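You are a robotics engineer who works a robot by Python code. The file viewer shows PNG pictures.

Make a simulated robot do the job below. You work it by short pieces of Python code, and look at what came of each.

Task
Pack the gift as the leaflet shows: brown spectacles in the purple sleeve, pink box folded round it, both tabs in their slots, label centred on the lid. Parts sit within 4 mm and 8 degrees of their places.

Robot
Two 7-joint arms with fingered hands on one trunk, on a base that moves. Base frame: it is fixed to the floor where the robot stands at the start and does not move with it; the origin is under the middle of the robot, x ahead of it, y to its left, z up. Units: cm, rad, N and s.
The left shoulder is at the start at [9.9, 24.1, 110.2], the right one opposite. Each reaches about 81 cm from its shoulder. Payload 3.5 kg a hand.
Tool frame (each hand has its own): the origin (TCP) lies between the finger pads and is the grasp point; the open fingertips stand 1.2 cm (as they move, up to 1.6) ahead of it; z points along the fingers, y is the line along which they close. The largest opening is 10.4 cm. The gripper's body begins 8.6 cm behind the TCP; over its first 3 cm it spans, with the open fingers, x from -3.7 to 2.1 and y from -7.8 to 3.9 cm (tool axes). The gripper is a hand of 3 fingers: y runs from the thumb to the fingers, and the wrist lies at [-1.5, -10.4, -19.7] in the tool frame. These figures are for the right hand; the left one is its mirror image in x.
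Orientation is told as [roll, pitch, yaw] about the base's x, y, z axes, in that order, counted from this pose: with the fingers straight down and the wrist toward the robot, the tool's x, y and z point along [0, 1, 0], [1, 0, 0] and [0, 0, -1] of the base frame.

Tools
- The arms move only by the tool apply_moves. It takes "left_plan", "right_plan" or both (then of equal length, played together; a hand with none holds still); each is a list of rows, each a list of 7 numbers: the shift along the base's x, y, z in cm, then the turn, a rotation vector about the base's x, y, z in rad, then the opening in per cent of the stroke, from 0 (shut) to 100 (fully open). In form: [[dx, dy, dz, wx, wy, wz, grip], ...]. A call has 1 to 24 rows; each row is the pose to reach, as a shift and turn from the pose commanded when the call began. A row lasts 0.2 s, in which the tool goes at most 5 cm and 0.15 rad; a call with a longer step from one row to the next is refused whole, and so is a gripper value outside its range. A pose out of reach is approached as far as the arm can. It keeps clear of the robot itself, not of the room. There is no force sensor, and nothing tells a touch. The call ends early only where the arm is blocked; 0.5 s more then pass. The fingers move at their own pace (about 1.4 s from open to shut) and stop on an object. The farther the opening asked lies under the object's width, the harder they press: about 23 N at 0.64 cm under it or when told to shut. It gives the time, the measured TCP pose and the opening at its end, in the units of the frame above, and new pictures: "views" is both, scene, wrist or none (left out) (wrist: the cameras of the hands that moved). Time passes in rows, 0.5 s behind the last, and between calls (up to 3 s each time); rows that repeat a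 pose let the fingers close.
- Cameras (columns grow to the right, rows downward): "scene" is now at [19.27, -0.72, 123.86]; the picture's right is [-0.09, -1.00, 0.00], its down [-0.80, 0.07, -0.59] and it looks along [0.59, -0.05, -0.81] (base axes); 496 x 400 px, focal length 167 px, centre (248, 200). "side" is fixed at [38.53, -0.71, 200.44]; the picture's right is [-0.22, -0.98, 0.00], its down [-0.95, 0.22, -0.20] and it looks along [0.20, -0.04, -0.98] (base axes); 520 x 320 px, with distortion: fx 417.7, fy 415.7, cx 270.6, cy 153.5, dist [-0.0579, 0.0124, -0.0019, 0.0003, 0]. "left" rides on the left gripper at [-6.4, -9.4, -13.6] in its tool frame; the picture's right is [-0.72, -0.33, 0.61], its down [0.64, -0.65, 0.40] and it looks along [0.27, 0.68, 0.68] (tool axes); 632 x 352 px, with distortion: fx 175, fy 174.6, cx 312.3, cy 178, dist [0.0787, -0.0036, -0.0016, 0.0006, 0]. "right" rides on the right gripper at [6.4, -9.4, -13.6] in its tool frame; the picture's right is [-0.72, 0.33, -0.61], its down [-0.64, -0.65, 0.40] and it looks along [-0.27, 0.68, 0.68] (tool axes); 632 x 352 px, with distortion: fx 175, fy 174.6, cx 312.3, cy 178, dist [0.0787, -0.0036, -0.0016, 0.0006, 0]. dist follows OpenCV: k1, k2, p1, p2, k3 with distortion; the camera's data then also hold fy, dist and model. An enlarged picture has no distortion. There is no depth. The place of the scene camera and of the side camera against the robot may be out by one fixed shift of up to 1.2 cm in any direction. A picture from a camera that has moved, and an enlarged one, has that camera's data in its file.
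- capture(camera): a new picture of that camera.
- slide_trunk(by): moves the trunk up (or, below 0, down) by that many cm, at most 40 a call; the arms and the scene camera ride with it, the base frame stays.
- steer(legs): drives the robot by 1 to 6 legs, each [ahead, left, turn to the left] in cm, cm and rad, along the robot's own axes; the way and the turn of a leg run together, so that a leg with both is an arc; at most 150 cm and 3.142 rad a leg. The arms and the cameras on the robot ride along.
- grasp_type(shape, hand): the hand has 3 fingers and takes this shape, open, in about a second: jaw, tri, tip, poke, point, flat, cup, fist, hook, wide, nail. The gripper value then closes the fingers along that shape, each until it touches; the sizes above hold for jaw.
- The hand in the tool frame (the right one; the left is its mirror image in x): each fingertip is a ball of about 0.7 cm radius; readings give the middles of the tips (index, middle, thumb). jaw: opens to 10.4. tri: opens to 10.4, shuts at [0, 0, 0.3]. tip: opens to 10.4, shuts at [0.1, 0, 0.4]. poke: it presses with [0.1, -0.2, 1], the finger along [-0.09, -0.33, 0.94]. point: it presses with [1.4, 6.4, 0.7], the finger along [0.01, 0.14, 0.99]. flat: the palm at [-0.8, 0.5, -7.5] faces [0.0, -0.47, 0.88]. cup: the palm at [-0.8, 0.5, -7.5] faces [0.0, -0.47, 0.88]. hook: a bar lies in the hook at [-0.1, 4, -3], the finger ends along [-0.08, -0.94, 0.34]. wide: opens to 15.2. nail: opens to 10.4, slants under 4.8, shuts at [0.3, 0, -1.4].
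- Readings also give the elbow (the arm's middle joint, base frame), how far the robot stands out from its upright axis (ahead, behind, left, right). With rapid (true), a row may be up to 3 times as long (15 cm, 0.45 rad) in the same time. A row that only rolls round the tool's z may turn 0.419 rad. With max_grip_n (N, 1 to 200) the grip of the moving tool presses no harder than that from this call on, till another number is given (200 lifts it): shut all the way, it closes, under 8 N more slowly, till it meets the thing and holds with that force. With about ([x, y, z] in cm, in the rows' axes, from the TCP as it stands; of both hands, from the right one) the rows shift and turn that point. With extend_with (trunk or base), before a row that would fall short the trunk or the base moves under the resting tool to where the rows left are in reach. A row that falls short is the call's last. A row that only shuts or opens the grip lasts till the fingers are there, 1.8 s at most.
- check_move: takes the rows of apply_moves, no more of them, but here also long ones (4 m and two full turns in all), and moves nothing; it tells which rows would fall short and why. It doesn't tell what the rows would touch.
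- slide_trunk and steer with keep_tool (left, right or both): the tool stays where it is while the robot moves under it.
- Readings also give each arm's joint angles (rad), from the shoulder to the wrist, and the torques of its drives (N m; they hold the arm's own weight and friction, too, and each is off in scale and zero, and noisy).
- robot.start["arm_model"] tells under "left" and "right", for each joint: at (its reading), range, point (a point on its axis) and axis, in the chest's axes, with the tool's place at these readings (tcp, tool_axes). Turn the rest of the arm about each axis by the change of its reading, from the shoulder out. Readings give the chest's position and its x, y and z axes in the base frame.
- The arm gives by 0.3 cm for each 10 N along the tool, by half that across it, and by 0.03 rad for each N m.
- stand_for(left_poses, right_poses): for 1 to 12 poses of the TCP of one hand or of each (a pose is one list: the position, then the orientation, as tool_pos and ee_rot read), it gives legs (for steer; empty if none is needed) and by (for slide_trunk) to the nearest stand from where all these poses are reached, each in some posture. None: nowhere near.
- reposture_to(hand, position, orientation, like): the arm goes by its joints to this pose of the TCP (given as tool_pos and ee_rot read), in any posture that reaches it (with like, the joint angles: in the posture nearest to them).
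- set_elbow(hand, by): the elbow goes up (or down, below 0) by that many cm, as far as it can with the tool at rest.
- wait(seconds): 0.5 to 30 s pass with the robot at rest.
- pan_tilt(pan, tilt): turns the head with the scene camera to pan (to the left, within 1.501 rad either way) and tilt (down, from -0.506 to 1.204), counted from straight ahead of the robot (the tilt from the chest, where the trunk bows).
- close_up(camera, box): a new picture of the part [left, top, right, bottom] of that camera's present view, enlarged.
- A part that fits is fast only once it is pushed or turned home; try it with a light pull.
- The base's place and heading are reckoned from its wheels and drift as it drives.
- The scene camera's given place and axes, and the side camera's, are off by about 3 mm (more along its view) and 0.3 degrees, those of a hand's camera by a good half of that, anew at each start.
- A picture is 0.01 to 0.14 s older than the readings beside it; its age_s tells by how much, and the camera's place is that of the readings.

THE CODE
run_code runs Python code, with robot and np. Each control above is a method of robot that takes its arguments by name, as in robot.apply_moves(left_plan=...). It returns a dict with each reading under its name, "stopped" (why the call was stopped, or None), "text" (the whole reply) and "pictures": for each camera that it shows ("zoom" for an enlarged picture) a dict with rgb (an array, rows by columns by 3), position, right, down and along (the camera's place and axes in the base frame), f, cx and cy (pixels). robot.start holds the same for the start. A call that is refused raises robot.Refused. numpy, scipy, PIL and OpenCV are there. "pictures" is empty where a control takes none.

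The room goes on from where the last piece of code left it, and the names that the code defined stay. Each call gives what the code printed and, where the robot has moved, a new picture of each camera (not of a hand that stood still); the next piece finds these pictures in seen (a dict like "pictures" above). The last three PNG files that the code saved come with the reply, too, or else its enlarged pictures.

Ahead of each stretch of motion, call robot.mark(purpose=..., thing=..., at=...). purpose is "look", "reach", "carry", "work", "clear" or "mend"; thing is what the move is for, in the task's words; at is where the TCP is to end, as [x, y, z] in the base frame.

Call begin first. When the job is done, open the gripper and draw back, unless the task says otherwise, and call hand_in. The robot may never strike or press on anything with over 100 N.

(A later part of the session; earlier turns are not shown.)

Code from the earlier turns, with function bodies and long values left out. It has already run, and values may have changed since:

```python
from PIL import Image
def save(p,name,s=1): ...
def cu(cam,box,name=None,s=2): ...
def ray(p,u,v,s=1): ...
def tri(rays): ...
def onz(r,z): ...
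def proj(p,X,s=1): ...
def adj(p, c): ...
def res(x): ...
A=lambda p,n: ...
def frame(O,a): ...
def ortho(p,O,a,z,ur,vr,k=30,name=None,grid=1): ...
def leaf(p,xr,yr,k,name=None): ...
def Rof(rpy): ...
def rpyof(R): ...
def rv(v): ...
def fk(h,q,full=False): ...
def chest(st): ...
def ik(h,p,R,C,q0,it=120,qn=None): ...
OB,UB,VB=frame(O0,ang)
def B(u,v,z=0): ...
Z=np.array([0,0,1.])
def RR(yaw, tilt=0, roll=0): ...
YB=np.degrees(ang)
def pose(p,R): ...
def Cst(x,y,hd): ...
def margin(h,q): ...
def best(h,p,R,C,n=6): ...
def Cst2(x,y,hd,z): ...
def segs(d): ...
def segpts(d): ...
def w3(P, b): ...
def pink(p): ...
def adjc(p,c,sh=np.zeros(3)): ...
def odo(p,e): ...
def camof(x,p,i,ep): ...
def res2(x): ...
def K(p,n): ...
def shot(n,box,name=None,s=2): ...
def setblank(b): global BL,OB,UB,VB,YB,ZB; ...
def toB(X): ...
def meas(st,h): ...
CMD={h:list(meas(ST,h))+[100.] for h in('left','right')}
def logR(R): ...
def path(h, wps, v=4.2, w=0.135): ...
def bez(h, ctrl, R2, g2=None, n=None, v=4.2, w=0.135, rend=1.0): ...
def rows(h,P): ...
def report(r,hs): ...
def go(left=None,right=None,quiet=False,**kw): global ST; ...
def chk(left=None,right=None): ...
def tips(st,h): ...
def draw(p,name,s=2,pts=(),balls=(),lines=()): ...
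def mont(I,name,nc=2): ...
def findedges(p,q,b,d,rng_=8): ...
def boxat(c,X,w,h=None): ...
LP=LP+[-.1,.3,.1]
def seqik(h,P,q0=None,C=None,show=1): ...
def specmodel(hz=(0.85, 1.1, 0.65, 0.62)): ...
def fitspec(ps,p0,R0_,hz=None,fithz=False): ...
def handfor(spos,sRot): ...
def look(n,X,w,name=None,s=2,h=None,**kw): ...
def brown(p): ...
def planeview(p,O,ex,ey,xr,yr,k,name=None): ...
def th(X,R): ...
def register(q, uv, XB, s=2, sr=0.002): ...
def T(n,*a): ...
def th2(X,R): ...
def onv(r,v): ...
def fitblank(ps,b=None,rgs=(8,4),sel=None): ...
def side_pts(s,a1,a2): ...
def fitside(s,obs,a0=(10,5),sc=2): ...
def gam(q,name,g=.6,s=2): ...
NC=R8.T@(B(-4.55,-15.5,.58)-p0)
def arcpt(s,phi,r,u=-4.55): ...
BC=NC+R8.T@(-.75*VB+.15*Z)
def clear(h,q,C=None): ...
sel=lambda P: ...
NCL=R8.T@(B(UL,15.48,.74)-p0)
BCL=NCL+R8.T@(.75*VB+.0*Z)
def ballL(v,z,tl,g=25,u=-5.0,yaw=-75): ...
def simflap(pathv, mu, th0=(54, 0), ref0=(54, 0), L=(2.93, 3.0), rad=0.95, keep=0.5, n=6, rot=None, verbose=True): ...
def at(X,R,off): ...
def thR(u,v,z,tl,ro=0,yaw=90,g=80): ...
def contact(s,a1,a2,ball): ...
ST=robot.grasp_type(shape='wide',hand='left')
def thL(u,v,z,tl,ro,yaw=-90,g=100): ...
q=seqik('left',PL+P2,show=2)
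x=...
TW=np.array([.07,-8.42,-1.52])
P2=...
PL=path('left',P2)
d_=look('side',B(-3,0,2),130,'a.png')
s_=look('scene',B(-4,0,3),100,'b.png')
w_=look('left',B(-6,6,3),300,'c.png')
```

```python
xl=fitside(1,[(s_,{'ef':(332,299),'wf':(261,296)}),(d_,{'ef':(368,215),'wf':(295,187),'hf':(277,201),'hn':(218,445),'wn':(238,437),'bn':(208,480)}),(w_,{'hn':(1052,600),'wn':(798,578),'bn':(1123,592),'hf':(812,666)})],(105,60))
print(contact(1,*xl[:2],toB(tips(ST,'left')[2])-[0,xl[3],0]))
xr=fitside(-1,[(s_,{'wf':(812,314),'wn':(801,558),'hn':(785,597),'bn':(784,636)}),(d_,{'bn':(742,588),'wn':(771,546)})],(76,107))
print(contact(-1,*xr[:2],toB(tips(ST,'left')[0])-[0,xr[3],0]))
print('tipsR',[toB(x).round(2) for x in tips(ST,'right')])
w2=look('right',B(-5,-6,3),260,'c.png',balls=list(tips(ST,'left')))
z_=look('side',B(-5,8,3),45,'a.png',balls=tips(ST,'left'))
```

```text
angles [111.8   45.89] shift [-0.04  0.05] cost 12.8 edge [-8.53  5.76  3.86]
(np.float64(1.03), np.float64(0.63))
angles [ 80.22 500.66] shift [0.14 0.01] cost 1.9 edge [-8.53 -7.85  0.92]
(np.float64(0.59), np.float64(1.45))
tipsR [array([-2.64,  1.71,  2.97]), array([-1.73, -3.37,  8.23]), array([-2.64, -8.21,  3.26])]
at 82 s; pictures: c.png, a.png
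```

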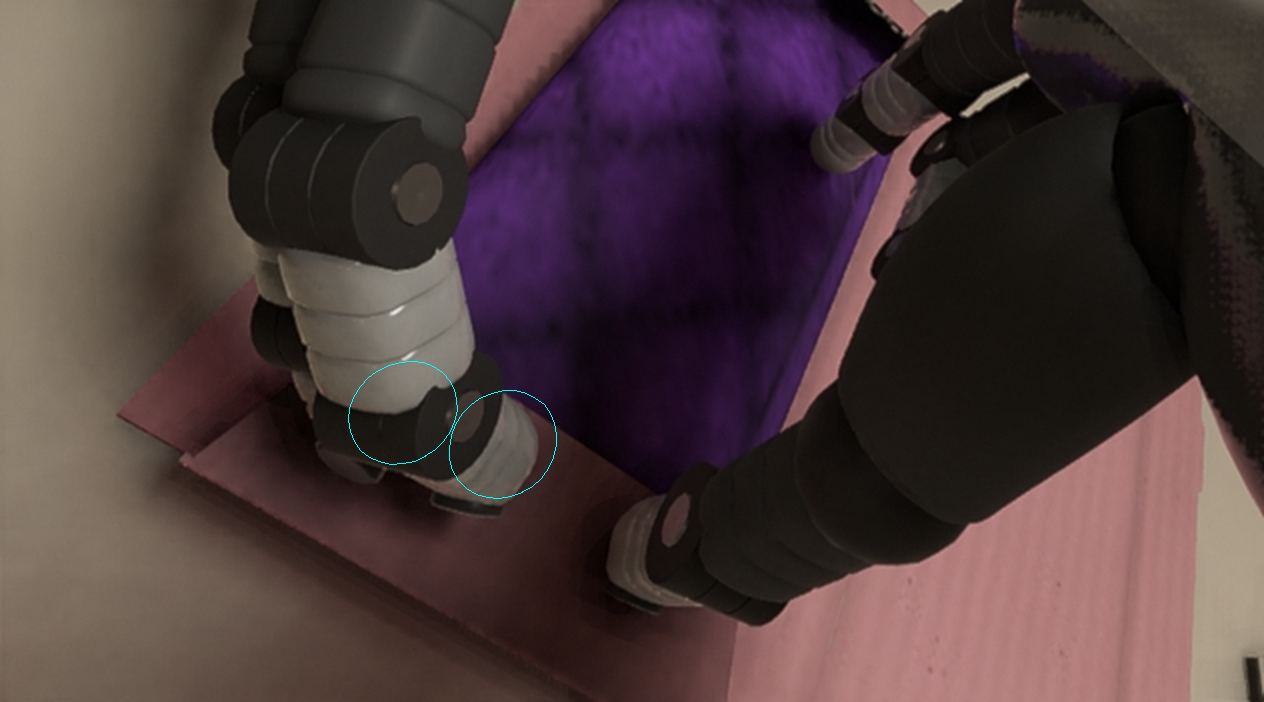

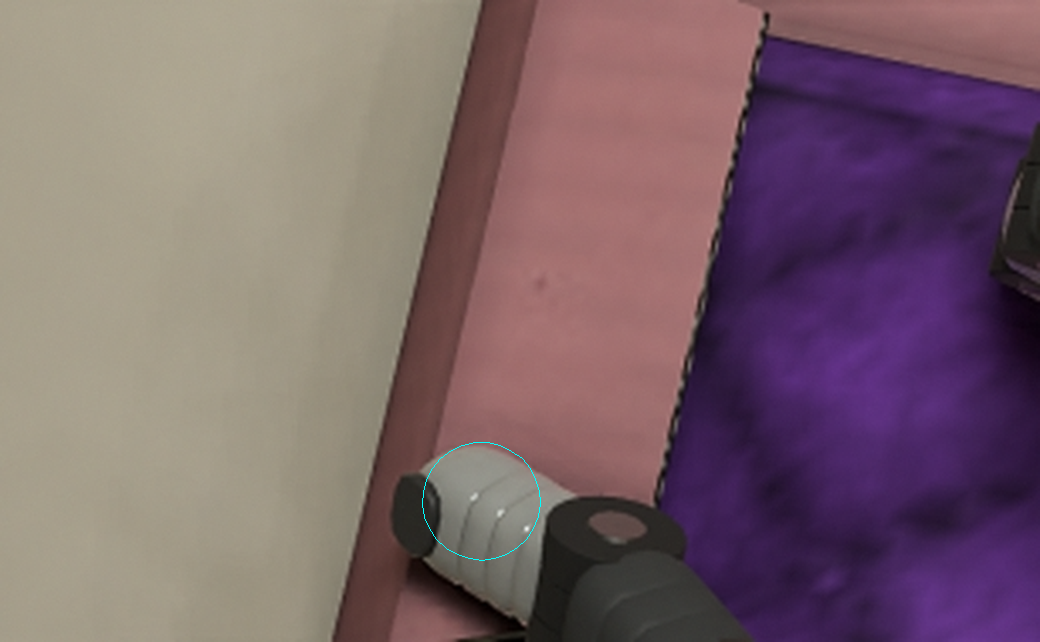

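```python
P2=[thL(-7.35,v,z,tl,48,-86.5) for v,z,tl in [(7.95,4.1,5),(7.15,4.75,7),(6.7,4.05,8),(6.58,3.45,8),(6.55,3.05,8),(7.1,3.15,7),(7.7,3.17,5.3),(8.25,3.15,3.8)]]
for p,R,g in P2[3:]: print([toB(p+R@t).round(2) for t in np.array(ST['left_fingertips'])])
PL=path('left',P2)
robot.mark(purpose='work',thing='left dust flap of the pink box (fold in, hold both flaps)',at=[float(a) for a in PL[-1][0]])
r=go(left=PL)
print('tipsL',[toB(x).round(2) for x in tips(ST,'left')])
d_=look('side',B(-3,0,2),130,'a.png')
s_=look('scene',B(-4,0,3),100,'b.png')
w_=look('left',B(-6,6,3),300,'c.png')
```

```text
[array([ -8.43, -10.06,   4.43]), array([ -7.22, -10.03,   5.58]), array([-7.26,  6.45,  3.42])]
[array([ -8.43, -10.09,   4.03]), array([ -7.22, -10.06,   5.18]), array([-7.26,  6.42,  3.02])]
[array([-8.21, -9.56,  3.94]), array([-7.  , -9.53,  5.08]), array([-7.26,  6.97,  3.12])]
[array([-7.84, -8.99,  3.63]), array([-6.63, -8.95,  4.77]), array([-7.26,  7.58,  3.13])]
[array([-7.52, -8.45,  3.32]), array([-6.31, -8.41,  4.46]), array([-7.25,  8.13,  3.11])]
t 83.6 stopped None
left tcp [62.44 -6.   87.98] inB [-6.34 -0.34  2.72] err [-0.22 -0.05  0.26] roterr [ 0.22 -0.11 -0.27] w 15.16 
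  tips [[-0.6, 8.27, -1.41], [1.06, 8.29, -1.27], [0.28, -8.45, -1.64]] 
  q [0.661, 0.845, -1.141, 2.309, 0.379, -0.714, -0.531] tau [4.19, 3.76, 4.15, 1.94, 0.4, -0.05, 0.07] elbow [51.87, 37.91, 100.49]
tipsL [array([-7.73, -8.59,  3.55]), array([-6.52, -8.56,  4.69]), array([-7.44,  8.15,  3.69])]
at 84 s; pictures: scene, side, a.png, b.png, c.png
```

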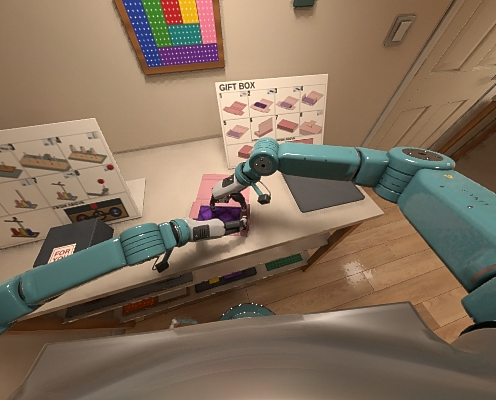

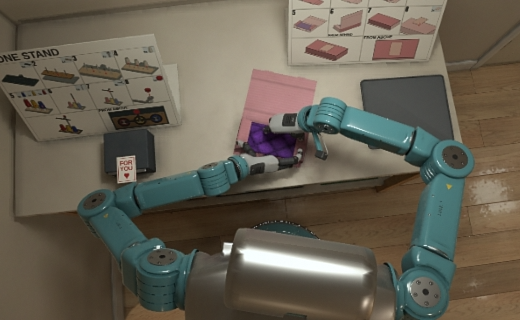

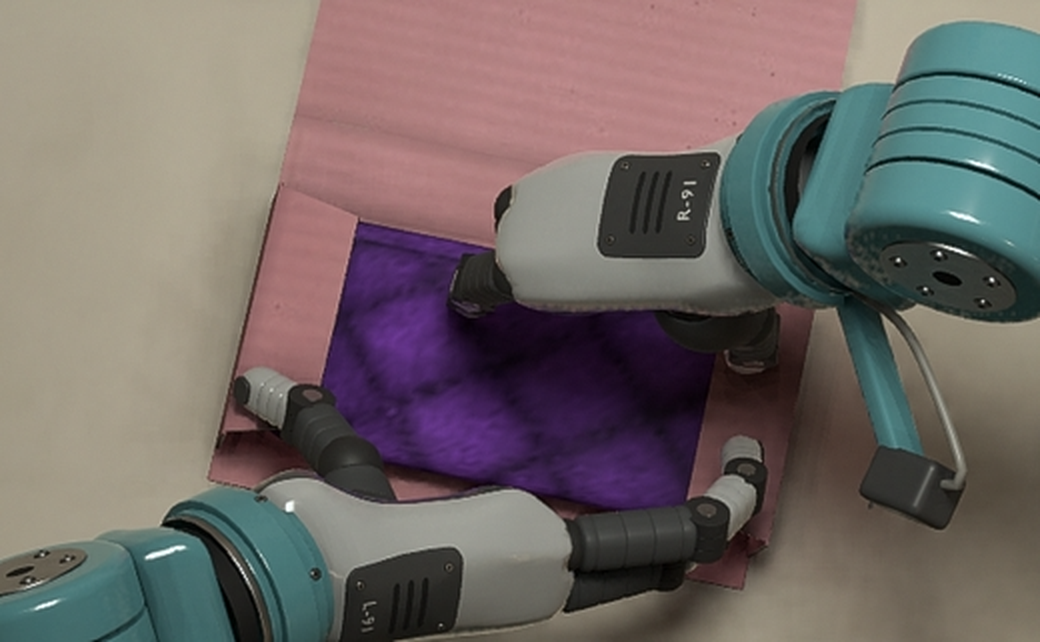

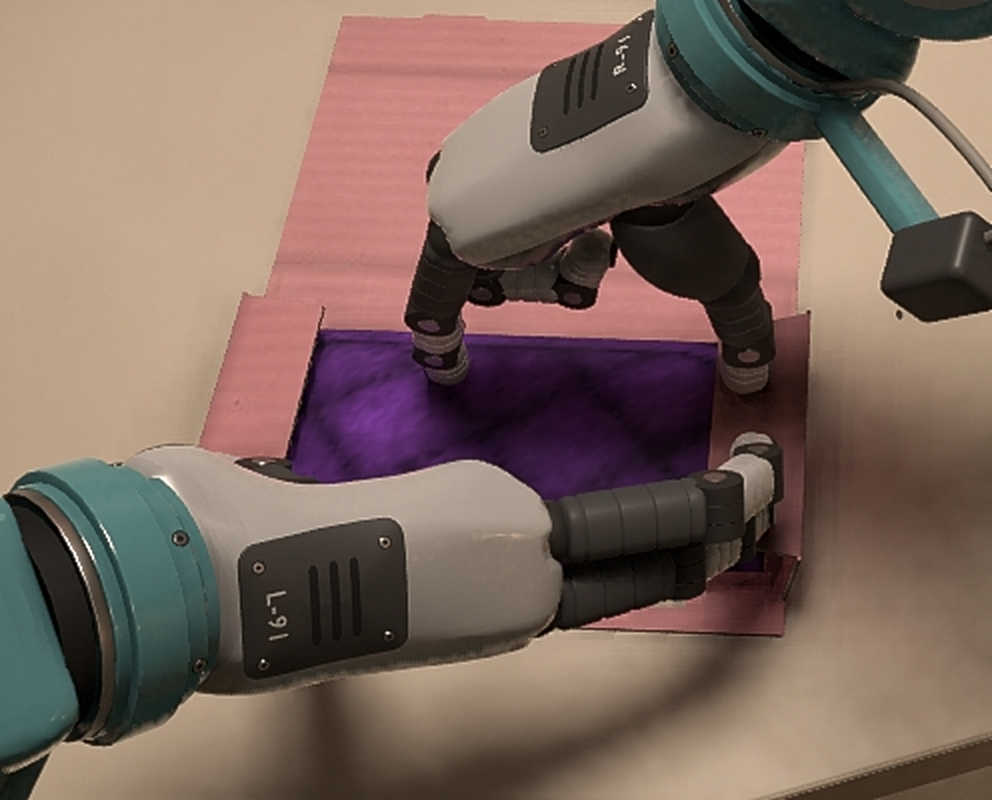

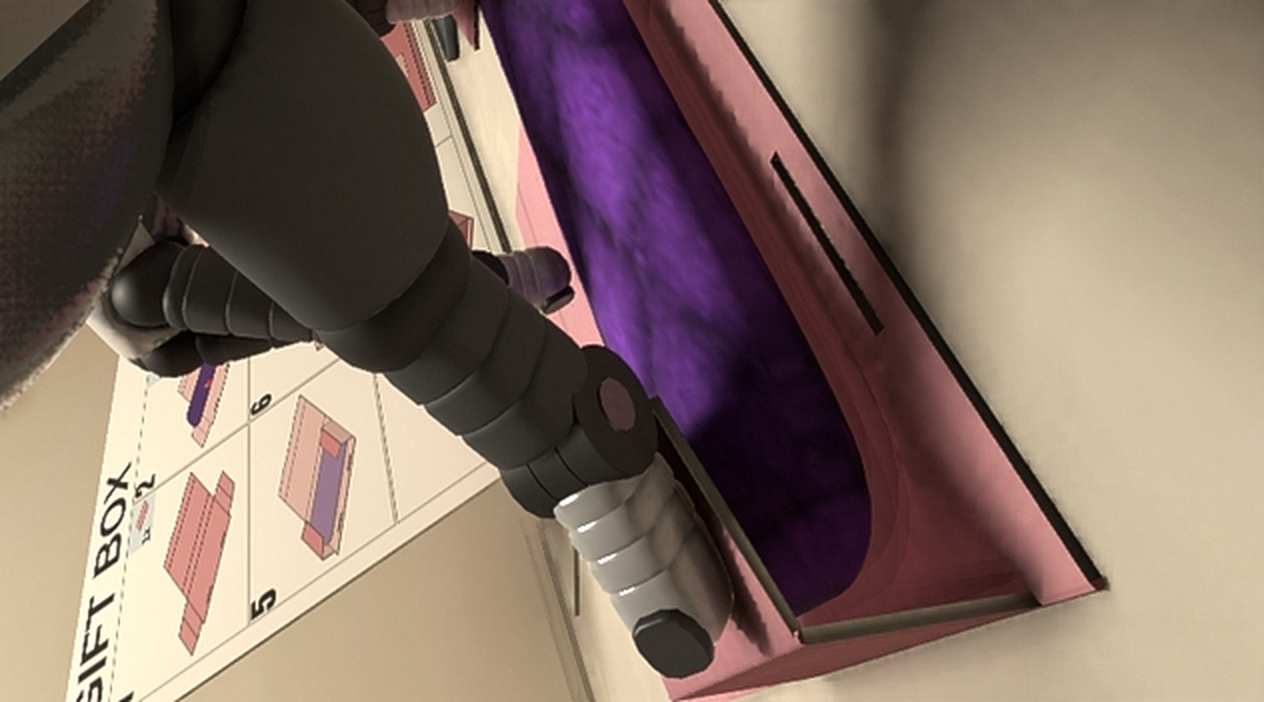

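```python
xl=fitside(1,[(s_,{'ef':(324,308),'wf':(243,294)}),(d_,{'ef':(358,218),'wf':(280,184),'hn':(218,445),'wn':(225,431),'bn':(208,480)}),(w_,{'hn':(1040,602),'wn':(800,638),'en':(655,398),'bn':(1103,586)})],(100,70))
print(contact(1,*xl[:2],toB(tips(ST,'left')[2])-[0,xl[3],0]))
print(ST['text'])
z_=look('side',B(-5,8,3),45,'a.png',balls=tips(ST,'left'))
```

```text
angles [100.62  71.78] shift [-0.04  0.06] cost 8.4 edge [-8.53  6.11  3.28]
(np.float64(1.09), np.float64(0.67))
t: 83.6
left_tool_pos: [62.44, -6.0, 87.98]
left_ee_rot: [0.839, -0.04, -1.998]
left_gripper_width: 15.16
left_shape: wide
left_fingertips: [[-0.6, 8.27, -1.41], [1.06, 8.29, -1.27], [0.28, -8.45, -1.64]]
left_joint angles: [0.661, 0.845, -1.141, 2.309, 0.379, -0.714, -0.531]
left_joint torques: [4.19, 3.76, 4.15, 1.94, 0.4, -0.05, 0.07]
left_elbow: [51.87, 37.91, 100.49]
right_tool_pos: [64.62, -10.1, 88.85]
right_ee_rot: [0.0, 0.013, 1.134]
right_gripper_width: 8.35
right_shape: nail
right_fingertips: [[0.0, 4.84, 0.54], [-0.92, -0.31, -4.66], [-0.05, -4.9, 0.32]]
right_joint angles: [1.396, 0.41, -1.518, 1.703, 1.382, -0.913, -0.171]
right_joint torques: [10.16, -1.23, 3.47, 0.87, -0.06, 0.48, 0.0]
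right_elbow: [44.32, -41.94, 110.55]
left joints allow a turn about the tool's z of: [3.84, -1.396]
trunk travel left (down, up): [-28.9, 46.5]
robot x, y, heading: [21.3, 0.07, -0.292]
stands out: [49.6, 24.0, 51.9, 39.4]
chest position: [25.9, -1.23, 119.33]
chest axes: [[0.9488, -0.285, -0.1359], [0.2877, 0.9577, 0.0003], [0.1301, -0.0394, 0.9907]]
head pan, tilt: [-0.091, 0.941]
at 84 s; pictures: a.png
```

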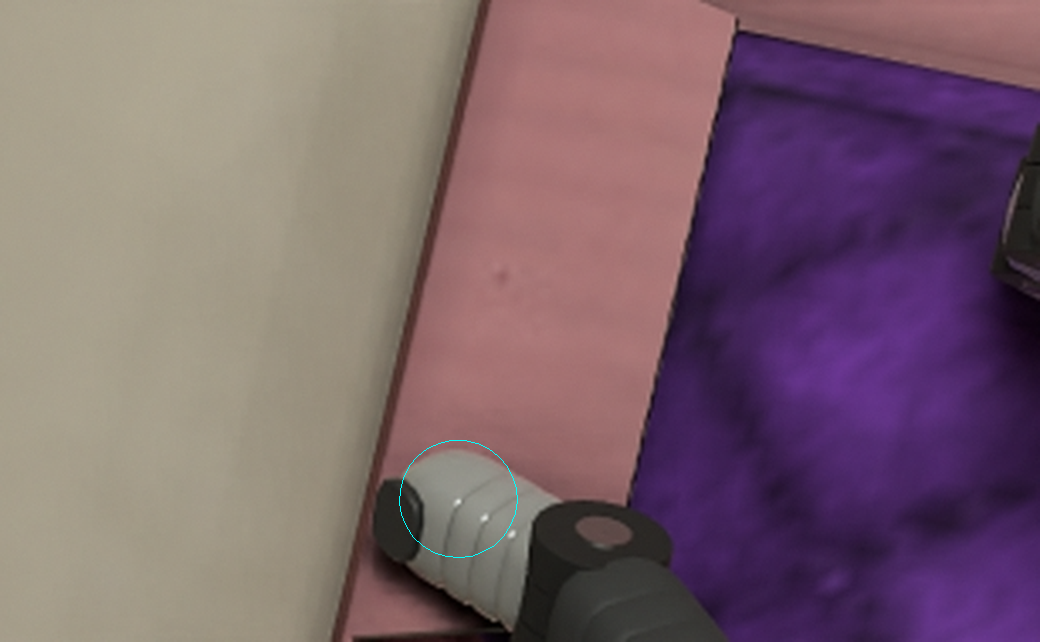

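```python
P2=[thL(-7.3,v,z,tl,48,-86) for v,z,tl in [(8.22,2.8,6.8),(8.75,2.75,7.3),(9.28,2.75,7.3)]]
PL=path('left',P2)
robot.mark(purpose='work',thing='left dust flap of the pink box (set the crease)',at=[float(a) for a in PL[-1][0]])
r=go(left=PL)
print('tipsL',[toB(x).round(2) for x in tips(ST,'left')])
d_=look('side',B(-3,0,2),130,'a.png')
s_=look('scene',B(-4,0,3),100,'b.png')
w_=look('left',B(-6,8,3),300,'c.png')
```

```text
t 84.7 stopped None
left tcp [62.52 -4.89 87.98] inB [-6.74  0.7   2.72] err [-0.31  0.07  0.32] roterr [ 0.41 -0.6  -0.19] w 15.16 
  tips [[-0.6, 8.27, -1.41], [1.06, 8.29, -1.27], [0.15, -8.54, -1.55]] 
  q [0.677, 0.916, -1.157, 2.299, 0.45, -0.592, -0.571] tau [3.59, 4.77, 3.23, 2.57, 0.87, -0.07, 0.22] elbow [52.25, 39.24, 102.27]
tipsL [array([-8.43, -7.46,  3.81]), array([-7.22, -7.43,  4.96]), array([-7.55,  9.33,  3.22])]
at 85 s; pictures: scene, right, left, side, a.png, b.png, c.png
```

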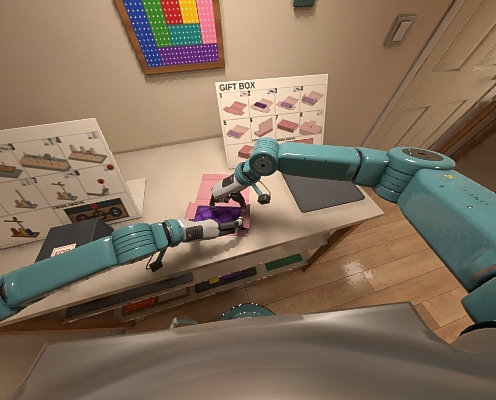

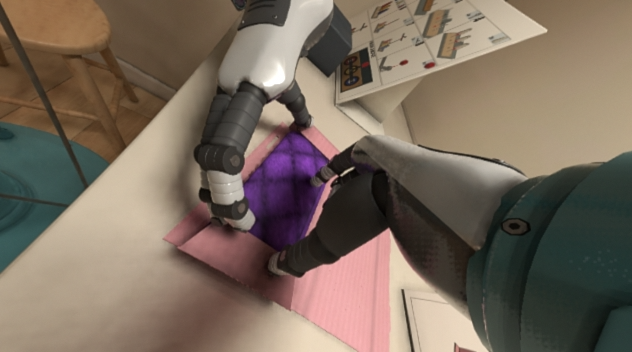

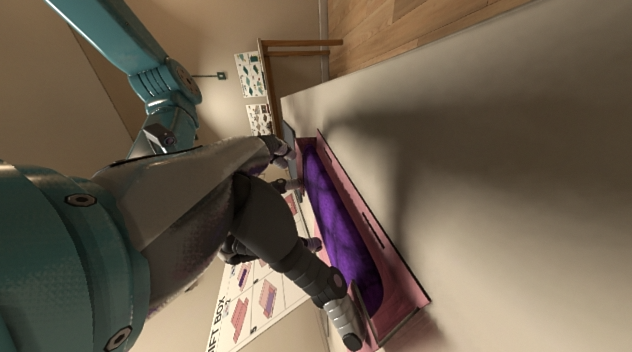

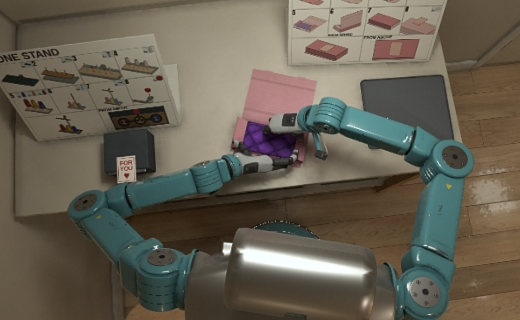

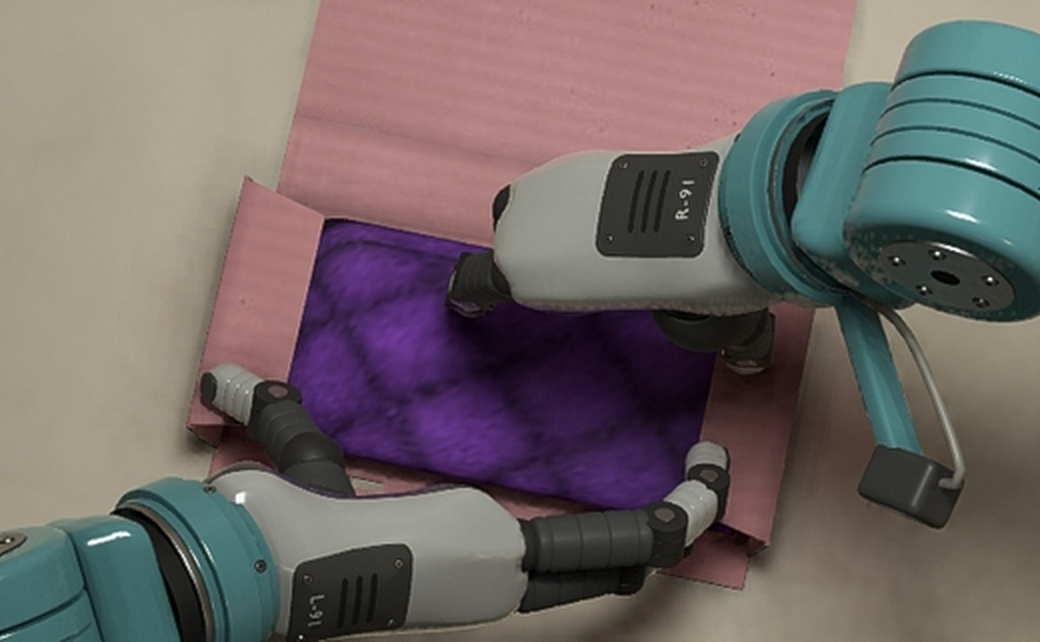

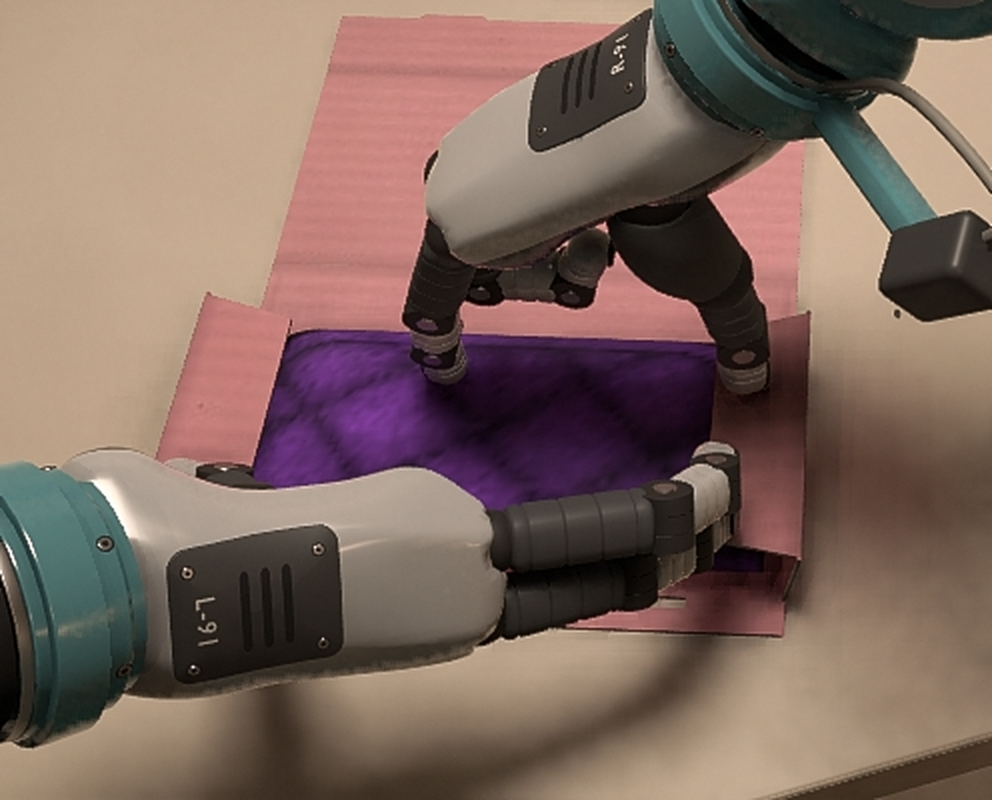

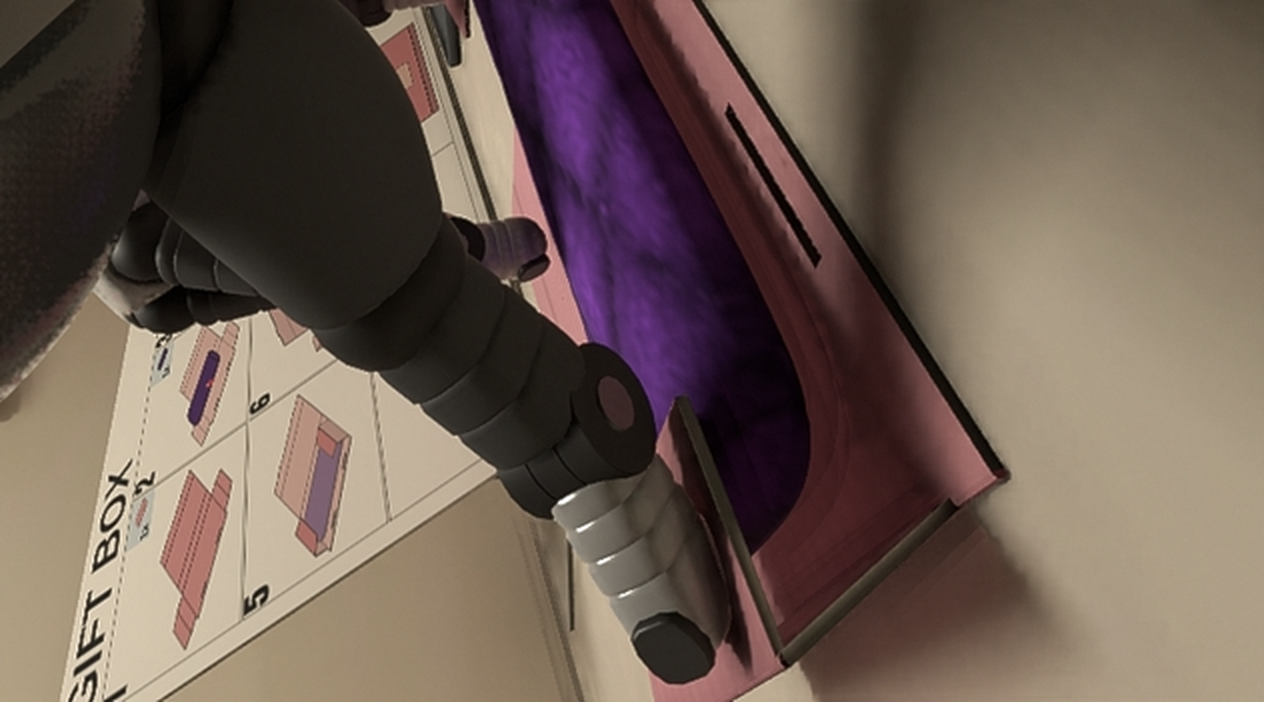

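```python
xl=fitside(1,[(s_,{'ef':(291,320),'wf':(207,293)}),(d_,{'ef':(325,215),'wf':(246,177),'hn':(217,445),'wn':(187,426)}),(w_,{'hn':(955,505),'wn':(783,660),'en':(681,397),'bn':(1003,477)})],(80,110))
print(contact(1,*xl[:2],toB(tips(ST,'left')[2])-[0,xl[3],0]))
print('NC',NC,'BC',BC,'NCL',NCL,'BCL',BCL)
b=fitblank([look('side',B(2,0,0),150),look('scene',B(0,0,0),125)],sel=sel);print(b,BL)
print('leaflet',toB(np.array(LP[0])),toB(np.array(LP[1])))
IX=np.array([.27,2.02,-1.35])
def ixR(u,v,z,tl,yaw=0,ro=0,g=25,off=None):
    R=RR(YB+yaw,tl,ro);return (at(B(u,v,z),R,IX if off is None else off),R,g)
q=np.array(ST['right_joint angles'])
for a in [(6,-8,8,-4,45),(17.5,-7.9,2,-8,10),(16.7,-7.9,.5,-8,10),(15,-7.9,7,-15,10),(8,-7.9,14,-10,20),(0,-7.9,15.5,0,30),(-9,-7.9,10.6,0,40),(-11.5,-7.9,4,0,40)]:
    p,R,g=ixR(*a);q,e1,e2=ik('right',p,R,chest(ST),q);print(a,q.round(2),round(e1,2),round(margin('right',q).min(),2),clear('right',q))
z_=look('side',B(16,-6,0),50,'a.png',lines=[[B(13,-9.6,0),B(16,-9.6,0),B(16,-6.3,0),B(16.27,-6.3,0),B(16.27,-3.75,0),B(16,-3.75,0),B(16,0,0)]])
```

```text
angles [ 75.84 109.31] shift [-0.02  0.11] cost 4.1 edge [-8.53  7.35  2.57]
(np.float64(1.08), np.float64(0.48))
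NC [ 0.   -1.4  -1.38] BC [ 0.   -2.13 -1.64] NCL [-0.17 -1.38 -1.58] BCL [ 0.03 -2.09 -1.68]
blank [34, 50] 0.4 shift [0.05 0.11 0.  ] yaw -24.493224381069886
[68.42 -8.28 -0.43 85.26] [68.34 -8.36 -0.43 85.26]
leaflet [19.1  -0.07  0.05] [ 29.45 -41.05   0.05]
(6, -8, 8, -4, 45) [ 1.47  0.55 -1.49  1.82  1.   -1.12  0.7 ] 0.01 0.69 {'leaf2': (34.5, 'palm'), 'leaf1': (17.6, 'palm'), 'disp': (42.3, 'palm'), 'table': (12.6, 'palm')}
(17.5, -7.9, 2, -8, 10) [ 1.41  0.22 -1.49  1.17  0.87 -1.19  1.02] 0.0 0.62 {'leaf2': (29.7, 'cam'), 'leaf1': (4.7, 'palm'), 'disp': (38.1, 'cam'), 'table': (6.6, 'palm')}
(16.7, -7.9, 0.5, -8, 10) [ 1.39  0.23 -1.5   1.19  0.84 -1.17  1.05] 0.0 0.63 {'leaf2': (29.4, 'cam'), 'leaf1': (4.7, 'palm'), 'disp': (37.5, 'cam'), 'table': (5.1, 'palm')}
(15, -7.9, 7, -15, 10) [ 1.5   0.23 -1.43  1.24  1.03 -1.37  0.98] 0.03 0.64 {'leaf2': (30.0, 'cam'), 'leaf1': (8.5, 'palm'), 'disp': (39.3, 'cam'), 'table': (11.6, 'palm')}
(8, -7.9, 14, -10, 20) [ 1.58  0.39 -1.39  1.71  1.05 -1.49  1.08] 0.0 0.52 {'leaf2': (34.2, 'cam'), 'leaf1': (18.3, 'palm'), 'disp': (41.1, 'cam'), 'table': (18.6, 'palm')}
(0, -7.9, 15.5, 0, 30) [ 1.56  0.52 -1.41  2.16  0.9  -1.49  1.23] 0.0 0.35 {'leaf2': (35.6, 'palm'), 'leaf1': (26.8, 'palm'), 'disp': (40.8, 'cam'), 'table': (20.1, 'palm')}
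(-9, -7.9, 10.6, 0, 40) [ 1.44  0.52 -1.54  2.41  0.72 -1.5   1.31] 0.0 0.1 {'leaf2': (36.0, 'palm'), 'leaf1': (32.0, 'palm'), 'disp': (38.2, 'palm'), 'table': (15.2, 'palm')}
(-11.5, -7.9, 4, 0, 40) [ 1.3   0.5  -1.7   2.4   0.46 -1.48  1.37] 0.02 0.11 {'leaf2': (34.8, 'palm'), 'leaf1': (31.4, 'palm'), 'disp': (36.3, 'palm'), 'table': (8.6, 'palm')}
at 85 s; pictures: a.png
```

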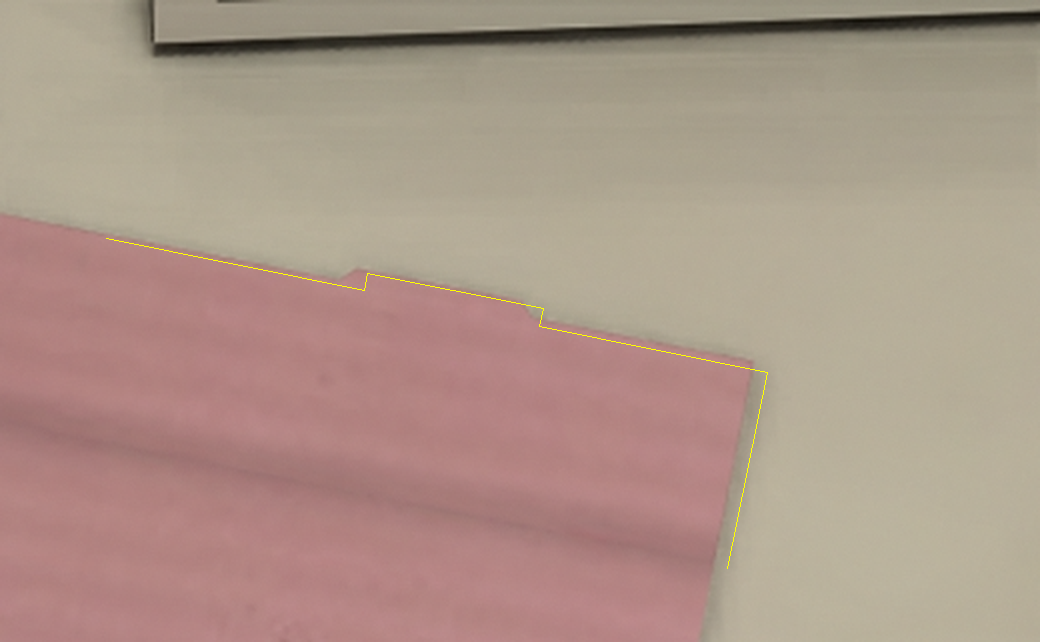

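```python
setblank(b)
P2=[thL(-7.3,v,z,tl,48,yw) for v,z,tl,yw in [(8.85,2.9,6,-86),(8.45,3.05,4.0,-85.7)]]
PL=path('left',P2)
robot.mark(purpose='work',thing='both dust flaps of the pink box (hold down)',at=[float(a) for a in PL[-1][0]])
r=go(left=PL)
print('tipsL',[toB(x).round(2) for x in tips(ST,'left')])
p0,Rr,g0=CMD['right']
pe,Re,ge=ixR(17.6,-7.9,2.0,-8,6)
PR=bez('right',[p0+Z*7+UB*1,pe+Z*8-UB*4,pe],Re,25,rend=.9)
PR=[(p0+Z*1.2,Rr,80)]+PR
chk(right=PR)
robot.mark(purpose='reach',thing='far edge of the pink box blank (lid)',at=[float(a) for a in pe])
r=go(right=PR)
print('tipsL',[toB(x).round(2) for x in tips(ST,'left')]);print('tipsR',[toB(x).round(2) for x in tips(ST,'right')])
d_=look('side',B(2,0,0),150,'a.png')
s_=look('scene',B(3,-2,2),110,'b.png')
w_=look('right',tips(ST,'right')[0],120,'c.png')
```

```text
t 85.7 stopped None
left tcp [62.77 -5.67 87.77] inB [-6.23  0.03  2.51] err [-0.18  0.1   0.13] roterr [ 0.55 -0.12 -0.28] w 15.16 
  tips [[-0.6, 8.27, -1.41], [1.06, 8.29, -1.27], [-0.04, -8.46, -1.59]] 
  q [0.653, 0.845, -1.131, 2.307, 0.368, -0.721, -0.522] tau [3.33, 3.25, 4.09, 3.08, 0.81, 0.21, 0.29] elbow [51.93, 37.71, 100.88]
tipsL [array([-7.53, -8.24,  3.31]), array([-6.31, -8.2 ,  4.45]), array([-7.59,  8.5 ,  3.23])]
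14 rows; every row is in reach
right fingertips at the last pose, as now bent (base frame): [[83.5, -23.9, 85.0], [79.0, -23.3, 90.9], [74.3, -20.8, 86.5]]
t 88.9 stopped None
right tcp [ 78.96 -22.32  86.18] inB [15.41 -8.41  0.92] err [-0.04  0.01 -0.02] roterr [-0.07 -0.02 -0.12] w 2.51 
  tips [[0.14, 1.89, -1.32], [-0.95, -0.38, -4.81], [0.11, -2.1, -1.46]] 
  q [1.429, 0.192, -1.52, 1.138, 0.874, -1.194, 1.098] tau [14.68, -0.46, 4.66, 1.08, -0.4, 0.43, 0.06] elbow [47.57, -35.95, 111.34]
tipsL [array([-7.6 , -8.21,  3.57]), array([-6.28, -8.23,  4.58]), array([-7.54,  8.36,  3.23])]
tipsR [array([17.44, -8.06,  1.97]), array([15.79, -9.32,  5.74]), array([13.53, -8.49,  2.66])]
at 89 s; pictures: scene, right, left, side, a.png, b.png, c.png
```

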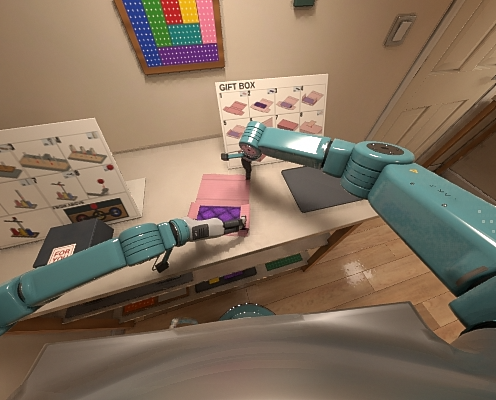

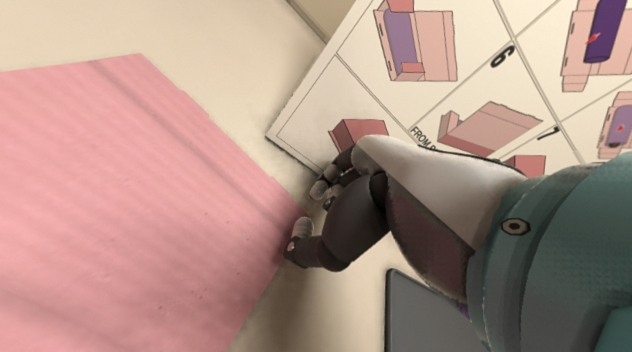

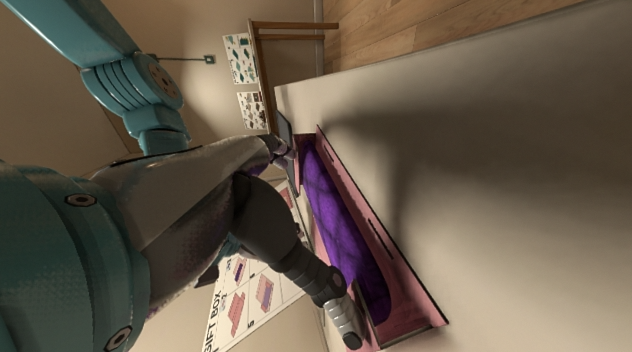

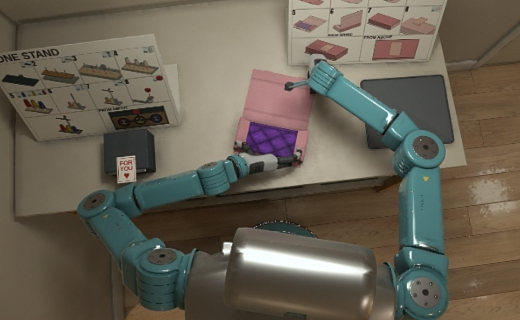

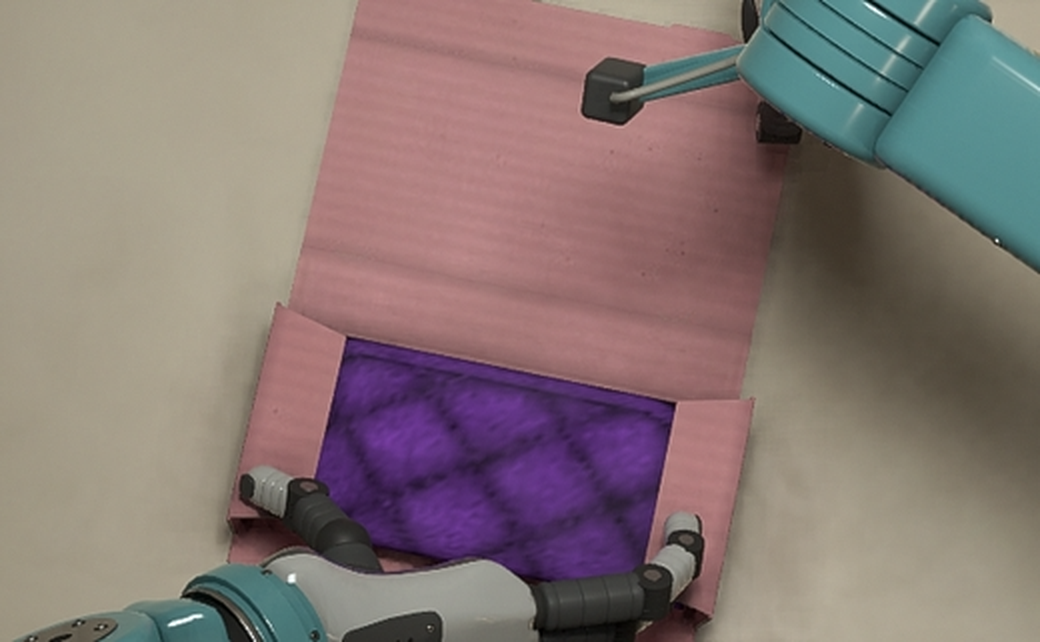

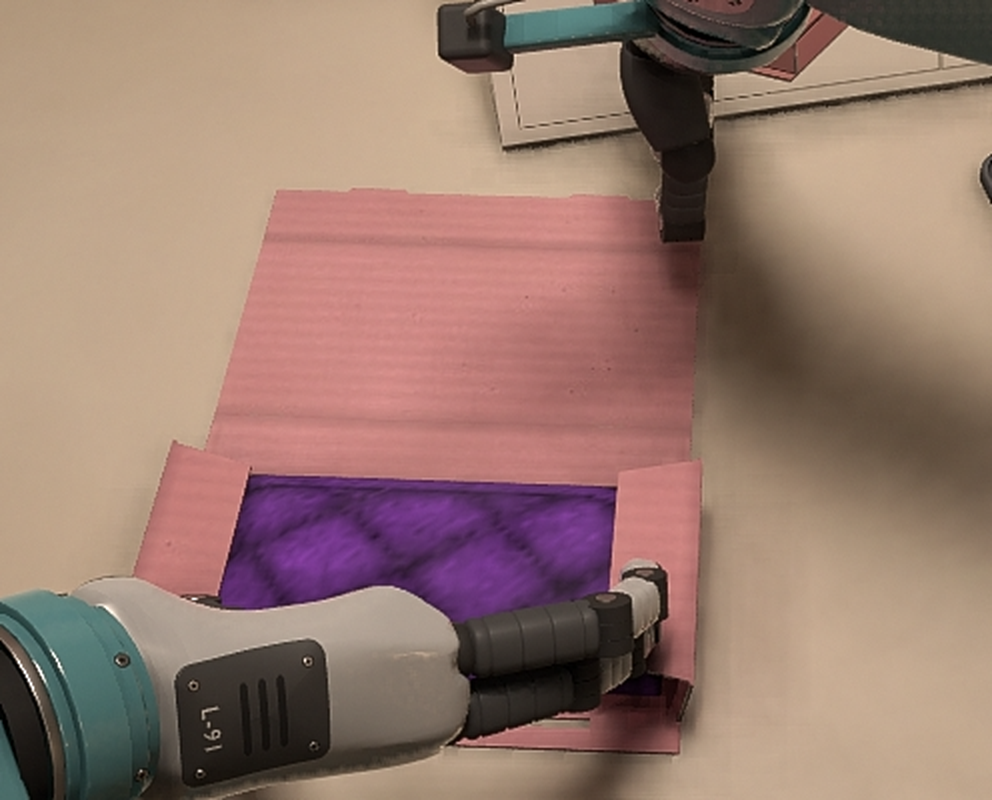

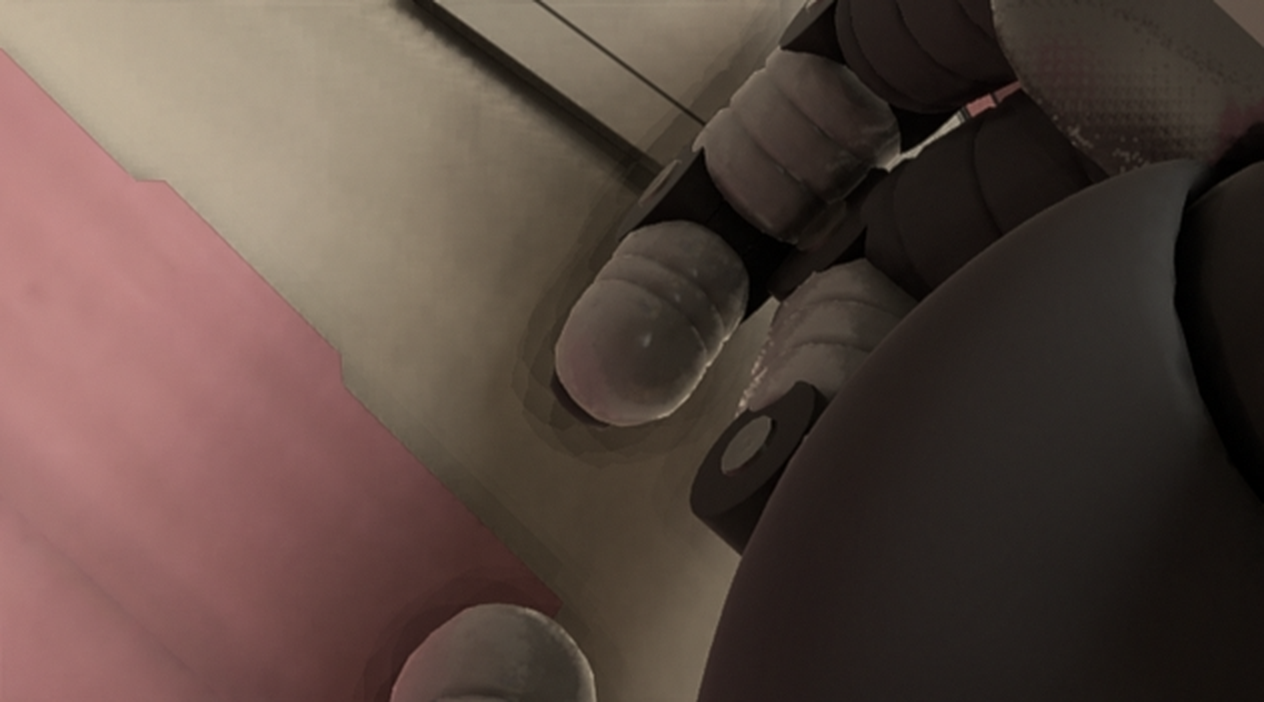

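```python
import linecache
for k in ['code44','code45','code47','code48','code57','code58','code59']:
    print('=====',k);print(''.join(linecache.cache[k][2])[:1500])
tl_=tips(ST,'left')
a=look('left',tl_[2],60);b_=look('side',tl_[2],16);c_=look('right',tips(ST,'right')[0],45);e_=look('right',tips(ST,'right')[2],70)
def G(q,g=.55,W=(632,400)):
    im=Image.fromarray((255*(np.asarray(q['rgb'])/255.)**g).astype(np.uint8));im=im.resize((W[0],int(im.height*W[0]/im.width)),Image.LANCZOS);o=Image.new('RGB',W);o.paste(im,(0,0));return o
mont([G(a),G(b_),G(c_),G(e_)],'a.png')
```

```text
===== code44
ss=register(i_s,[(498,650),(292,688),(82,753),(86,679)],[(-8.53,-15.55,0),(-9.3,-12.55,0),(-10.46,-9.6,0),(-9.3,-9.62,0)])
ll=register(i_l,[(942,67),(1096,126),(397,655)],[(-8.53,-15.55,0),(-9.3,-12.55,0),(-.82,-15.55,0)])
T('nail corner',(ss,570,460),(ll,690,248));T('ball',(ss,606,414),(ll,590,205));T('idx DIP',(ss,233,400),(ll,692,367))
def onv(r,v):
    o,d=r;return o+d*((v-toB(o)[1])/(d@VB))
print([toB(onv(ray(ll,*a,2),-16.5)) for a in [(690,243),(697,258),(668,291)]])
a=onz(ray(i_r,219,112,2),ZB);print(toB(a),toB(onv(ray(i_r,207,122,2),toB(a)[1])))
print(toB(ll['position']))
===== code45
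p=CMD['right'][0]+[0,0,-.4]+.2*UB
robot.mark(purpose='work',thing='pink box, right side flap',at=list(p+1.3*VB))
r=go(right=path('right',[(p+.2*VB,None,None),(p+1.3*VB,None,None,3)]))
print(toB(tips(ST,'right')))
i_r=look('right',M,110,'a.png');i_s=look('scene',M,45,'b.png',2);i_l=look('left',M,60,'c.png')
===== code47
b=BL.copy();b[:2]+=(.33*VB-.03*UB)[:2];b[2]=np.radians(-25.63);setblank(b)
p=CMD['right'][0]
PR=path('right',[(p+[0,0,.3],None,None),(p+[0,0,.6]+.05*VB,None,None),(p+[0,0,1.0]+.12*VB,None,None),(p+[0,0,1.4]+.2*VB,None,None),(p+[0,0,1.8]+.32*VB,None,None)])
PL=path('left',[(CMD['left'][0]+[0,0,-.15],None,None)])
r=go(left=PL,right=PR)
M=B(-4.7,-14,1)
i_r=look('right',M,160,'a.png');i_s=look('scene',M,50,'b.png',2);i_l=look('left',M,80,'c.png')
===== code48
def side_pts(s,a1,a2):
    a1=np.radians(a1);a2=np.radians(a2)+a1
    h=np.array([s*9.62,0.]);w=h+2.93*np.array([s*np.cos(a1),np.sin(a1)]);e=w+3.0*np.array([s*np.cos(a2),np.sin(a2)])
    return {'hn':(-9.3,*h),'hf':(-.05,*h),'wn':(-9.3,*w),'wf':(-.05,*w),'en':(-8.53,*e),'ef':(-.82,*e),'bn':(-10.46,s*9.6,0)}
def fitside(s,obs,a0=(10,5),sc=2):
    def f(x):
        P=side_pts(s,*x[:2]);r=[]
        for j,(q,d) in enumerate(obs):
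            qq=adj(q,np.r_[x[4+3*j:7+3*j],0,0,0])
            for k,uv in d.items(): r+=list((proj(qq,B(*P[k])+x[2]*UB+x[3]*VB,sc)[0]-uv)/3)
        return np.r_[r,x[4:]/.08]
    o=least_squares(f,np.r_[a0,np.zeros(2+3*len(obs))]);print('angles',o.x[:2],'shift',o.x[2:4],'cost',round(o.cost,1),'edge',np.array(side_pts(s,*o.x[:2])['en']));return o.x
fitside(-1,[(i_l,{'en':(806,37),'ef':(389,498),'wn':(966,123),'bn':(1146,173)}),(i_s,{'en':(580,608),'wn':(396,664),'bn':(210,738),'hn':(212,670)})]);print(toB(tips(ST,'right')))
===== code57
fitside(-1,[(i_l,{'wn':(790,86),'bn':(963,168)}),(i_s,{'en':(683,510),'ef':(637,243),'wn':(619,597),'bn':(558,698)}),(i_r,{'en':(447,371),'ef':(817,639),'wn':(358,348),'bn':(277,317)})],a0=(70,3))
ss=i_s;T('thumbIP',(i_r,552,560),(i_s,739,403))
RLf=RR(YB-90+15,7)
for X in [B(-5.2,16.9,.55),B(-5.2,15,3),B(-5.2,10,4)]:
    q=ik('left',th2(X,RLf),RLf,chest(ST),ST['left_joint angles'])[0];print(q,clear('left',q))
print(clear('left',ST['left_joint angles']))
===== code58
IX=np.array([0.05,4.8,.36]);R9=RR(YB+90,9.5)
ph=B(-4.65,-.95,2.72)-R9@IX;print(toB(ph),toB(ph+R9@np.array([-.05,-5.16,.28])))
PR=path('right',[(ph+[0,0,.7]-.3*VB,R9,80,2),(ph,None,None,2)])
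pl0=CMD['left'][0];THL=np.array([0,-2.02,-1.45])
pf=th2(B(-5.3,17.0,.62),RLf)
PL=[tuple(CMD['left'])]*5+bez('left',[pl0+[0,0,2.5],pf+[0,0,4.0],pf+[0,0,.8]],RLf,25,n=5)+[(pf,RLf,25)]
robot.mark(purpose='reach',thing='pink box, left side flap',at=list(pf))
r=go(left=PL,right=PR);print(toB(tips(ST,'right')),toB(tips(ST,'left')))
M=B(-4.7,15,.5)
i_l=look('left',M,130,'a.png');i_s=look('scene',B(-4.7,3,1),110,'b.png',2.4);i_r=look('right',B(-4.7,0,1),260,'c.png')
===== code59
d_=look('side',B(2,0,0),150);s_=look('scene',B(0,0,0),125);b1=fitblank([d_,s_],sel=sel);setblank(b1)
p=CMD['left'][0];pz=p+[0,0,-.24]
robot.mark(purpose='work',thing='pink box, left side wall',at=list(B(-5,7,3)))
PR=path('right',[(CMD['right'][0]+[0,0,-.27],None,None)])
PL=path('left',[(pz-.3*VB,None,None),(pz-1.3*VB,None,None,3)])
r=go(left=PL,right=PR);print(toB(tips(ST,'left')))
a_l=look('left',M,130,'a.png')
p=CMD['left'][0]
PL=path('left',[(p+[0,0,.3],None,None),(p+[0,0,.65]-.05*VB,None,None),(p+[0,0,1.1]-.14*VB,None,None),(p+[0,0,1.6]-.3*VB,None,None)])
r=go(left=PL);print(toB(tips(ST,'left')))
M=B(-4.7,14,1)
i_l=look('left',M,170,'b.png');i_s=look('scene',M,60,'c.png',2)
at 89 s; pictures: a.png
```

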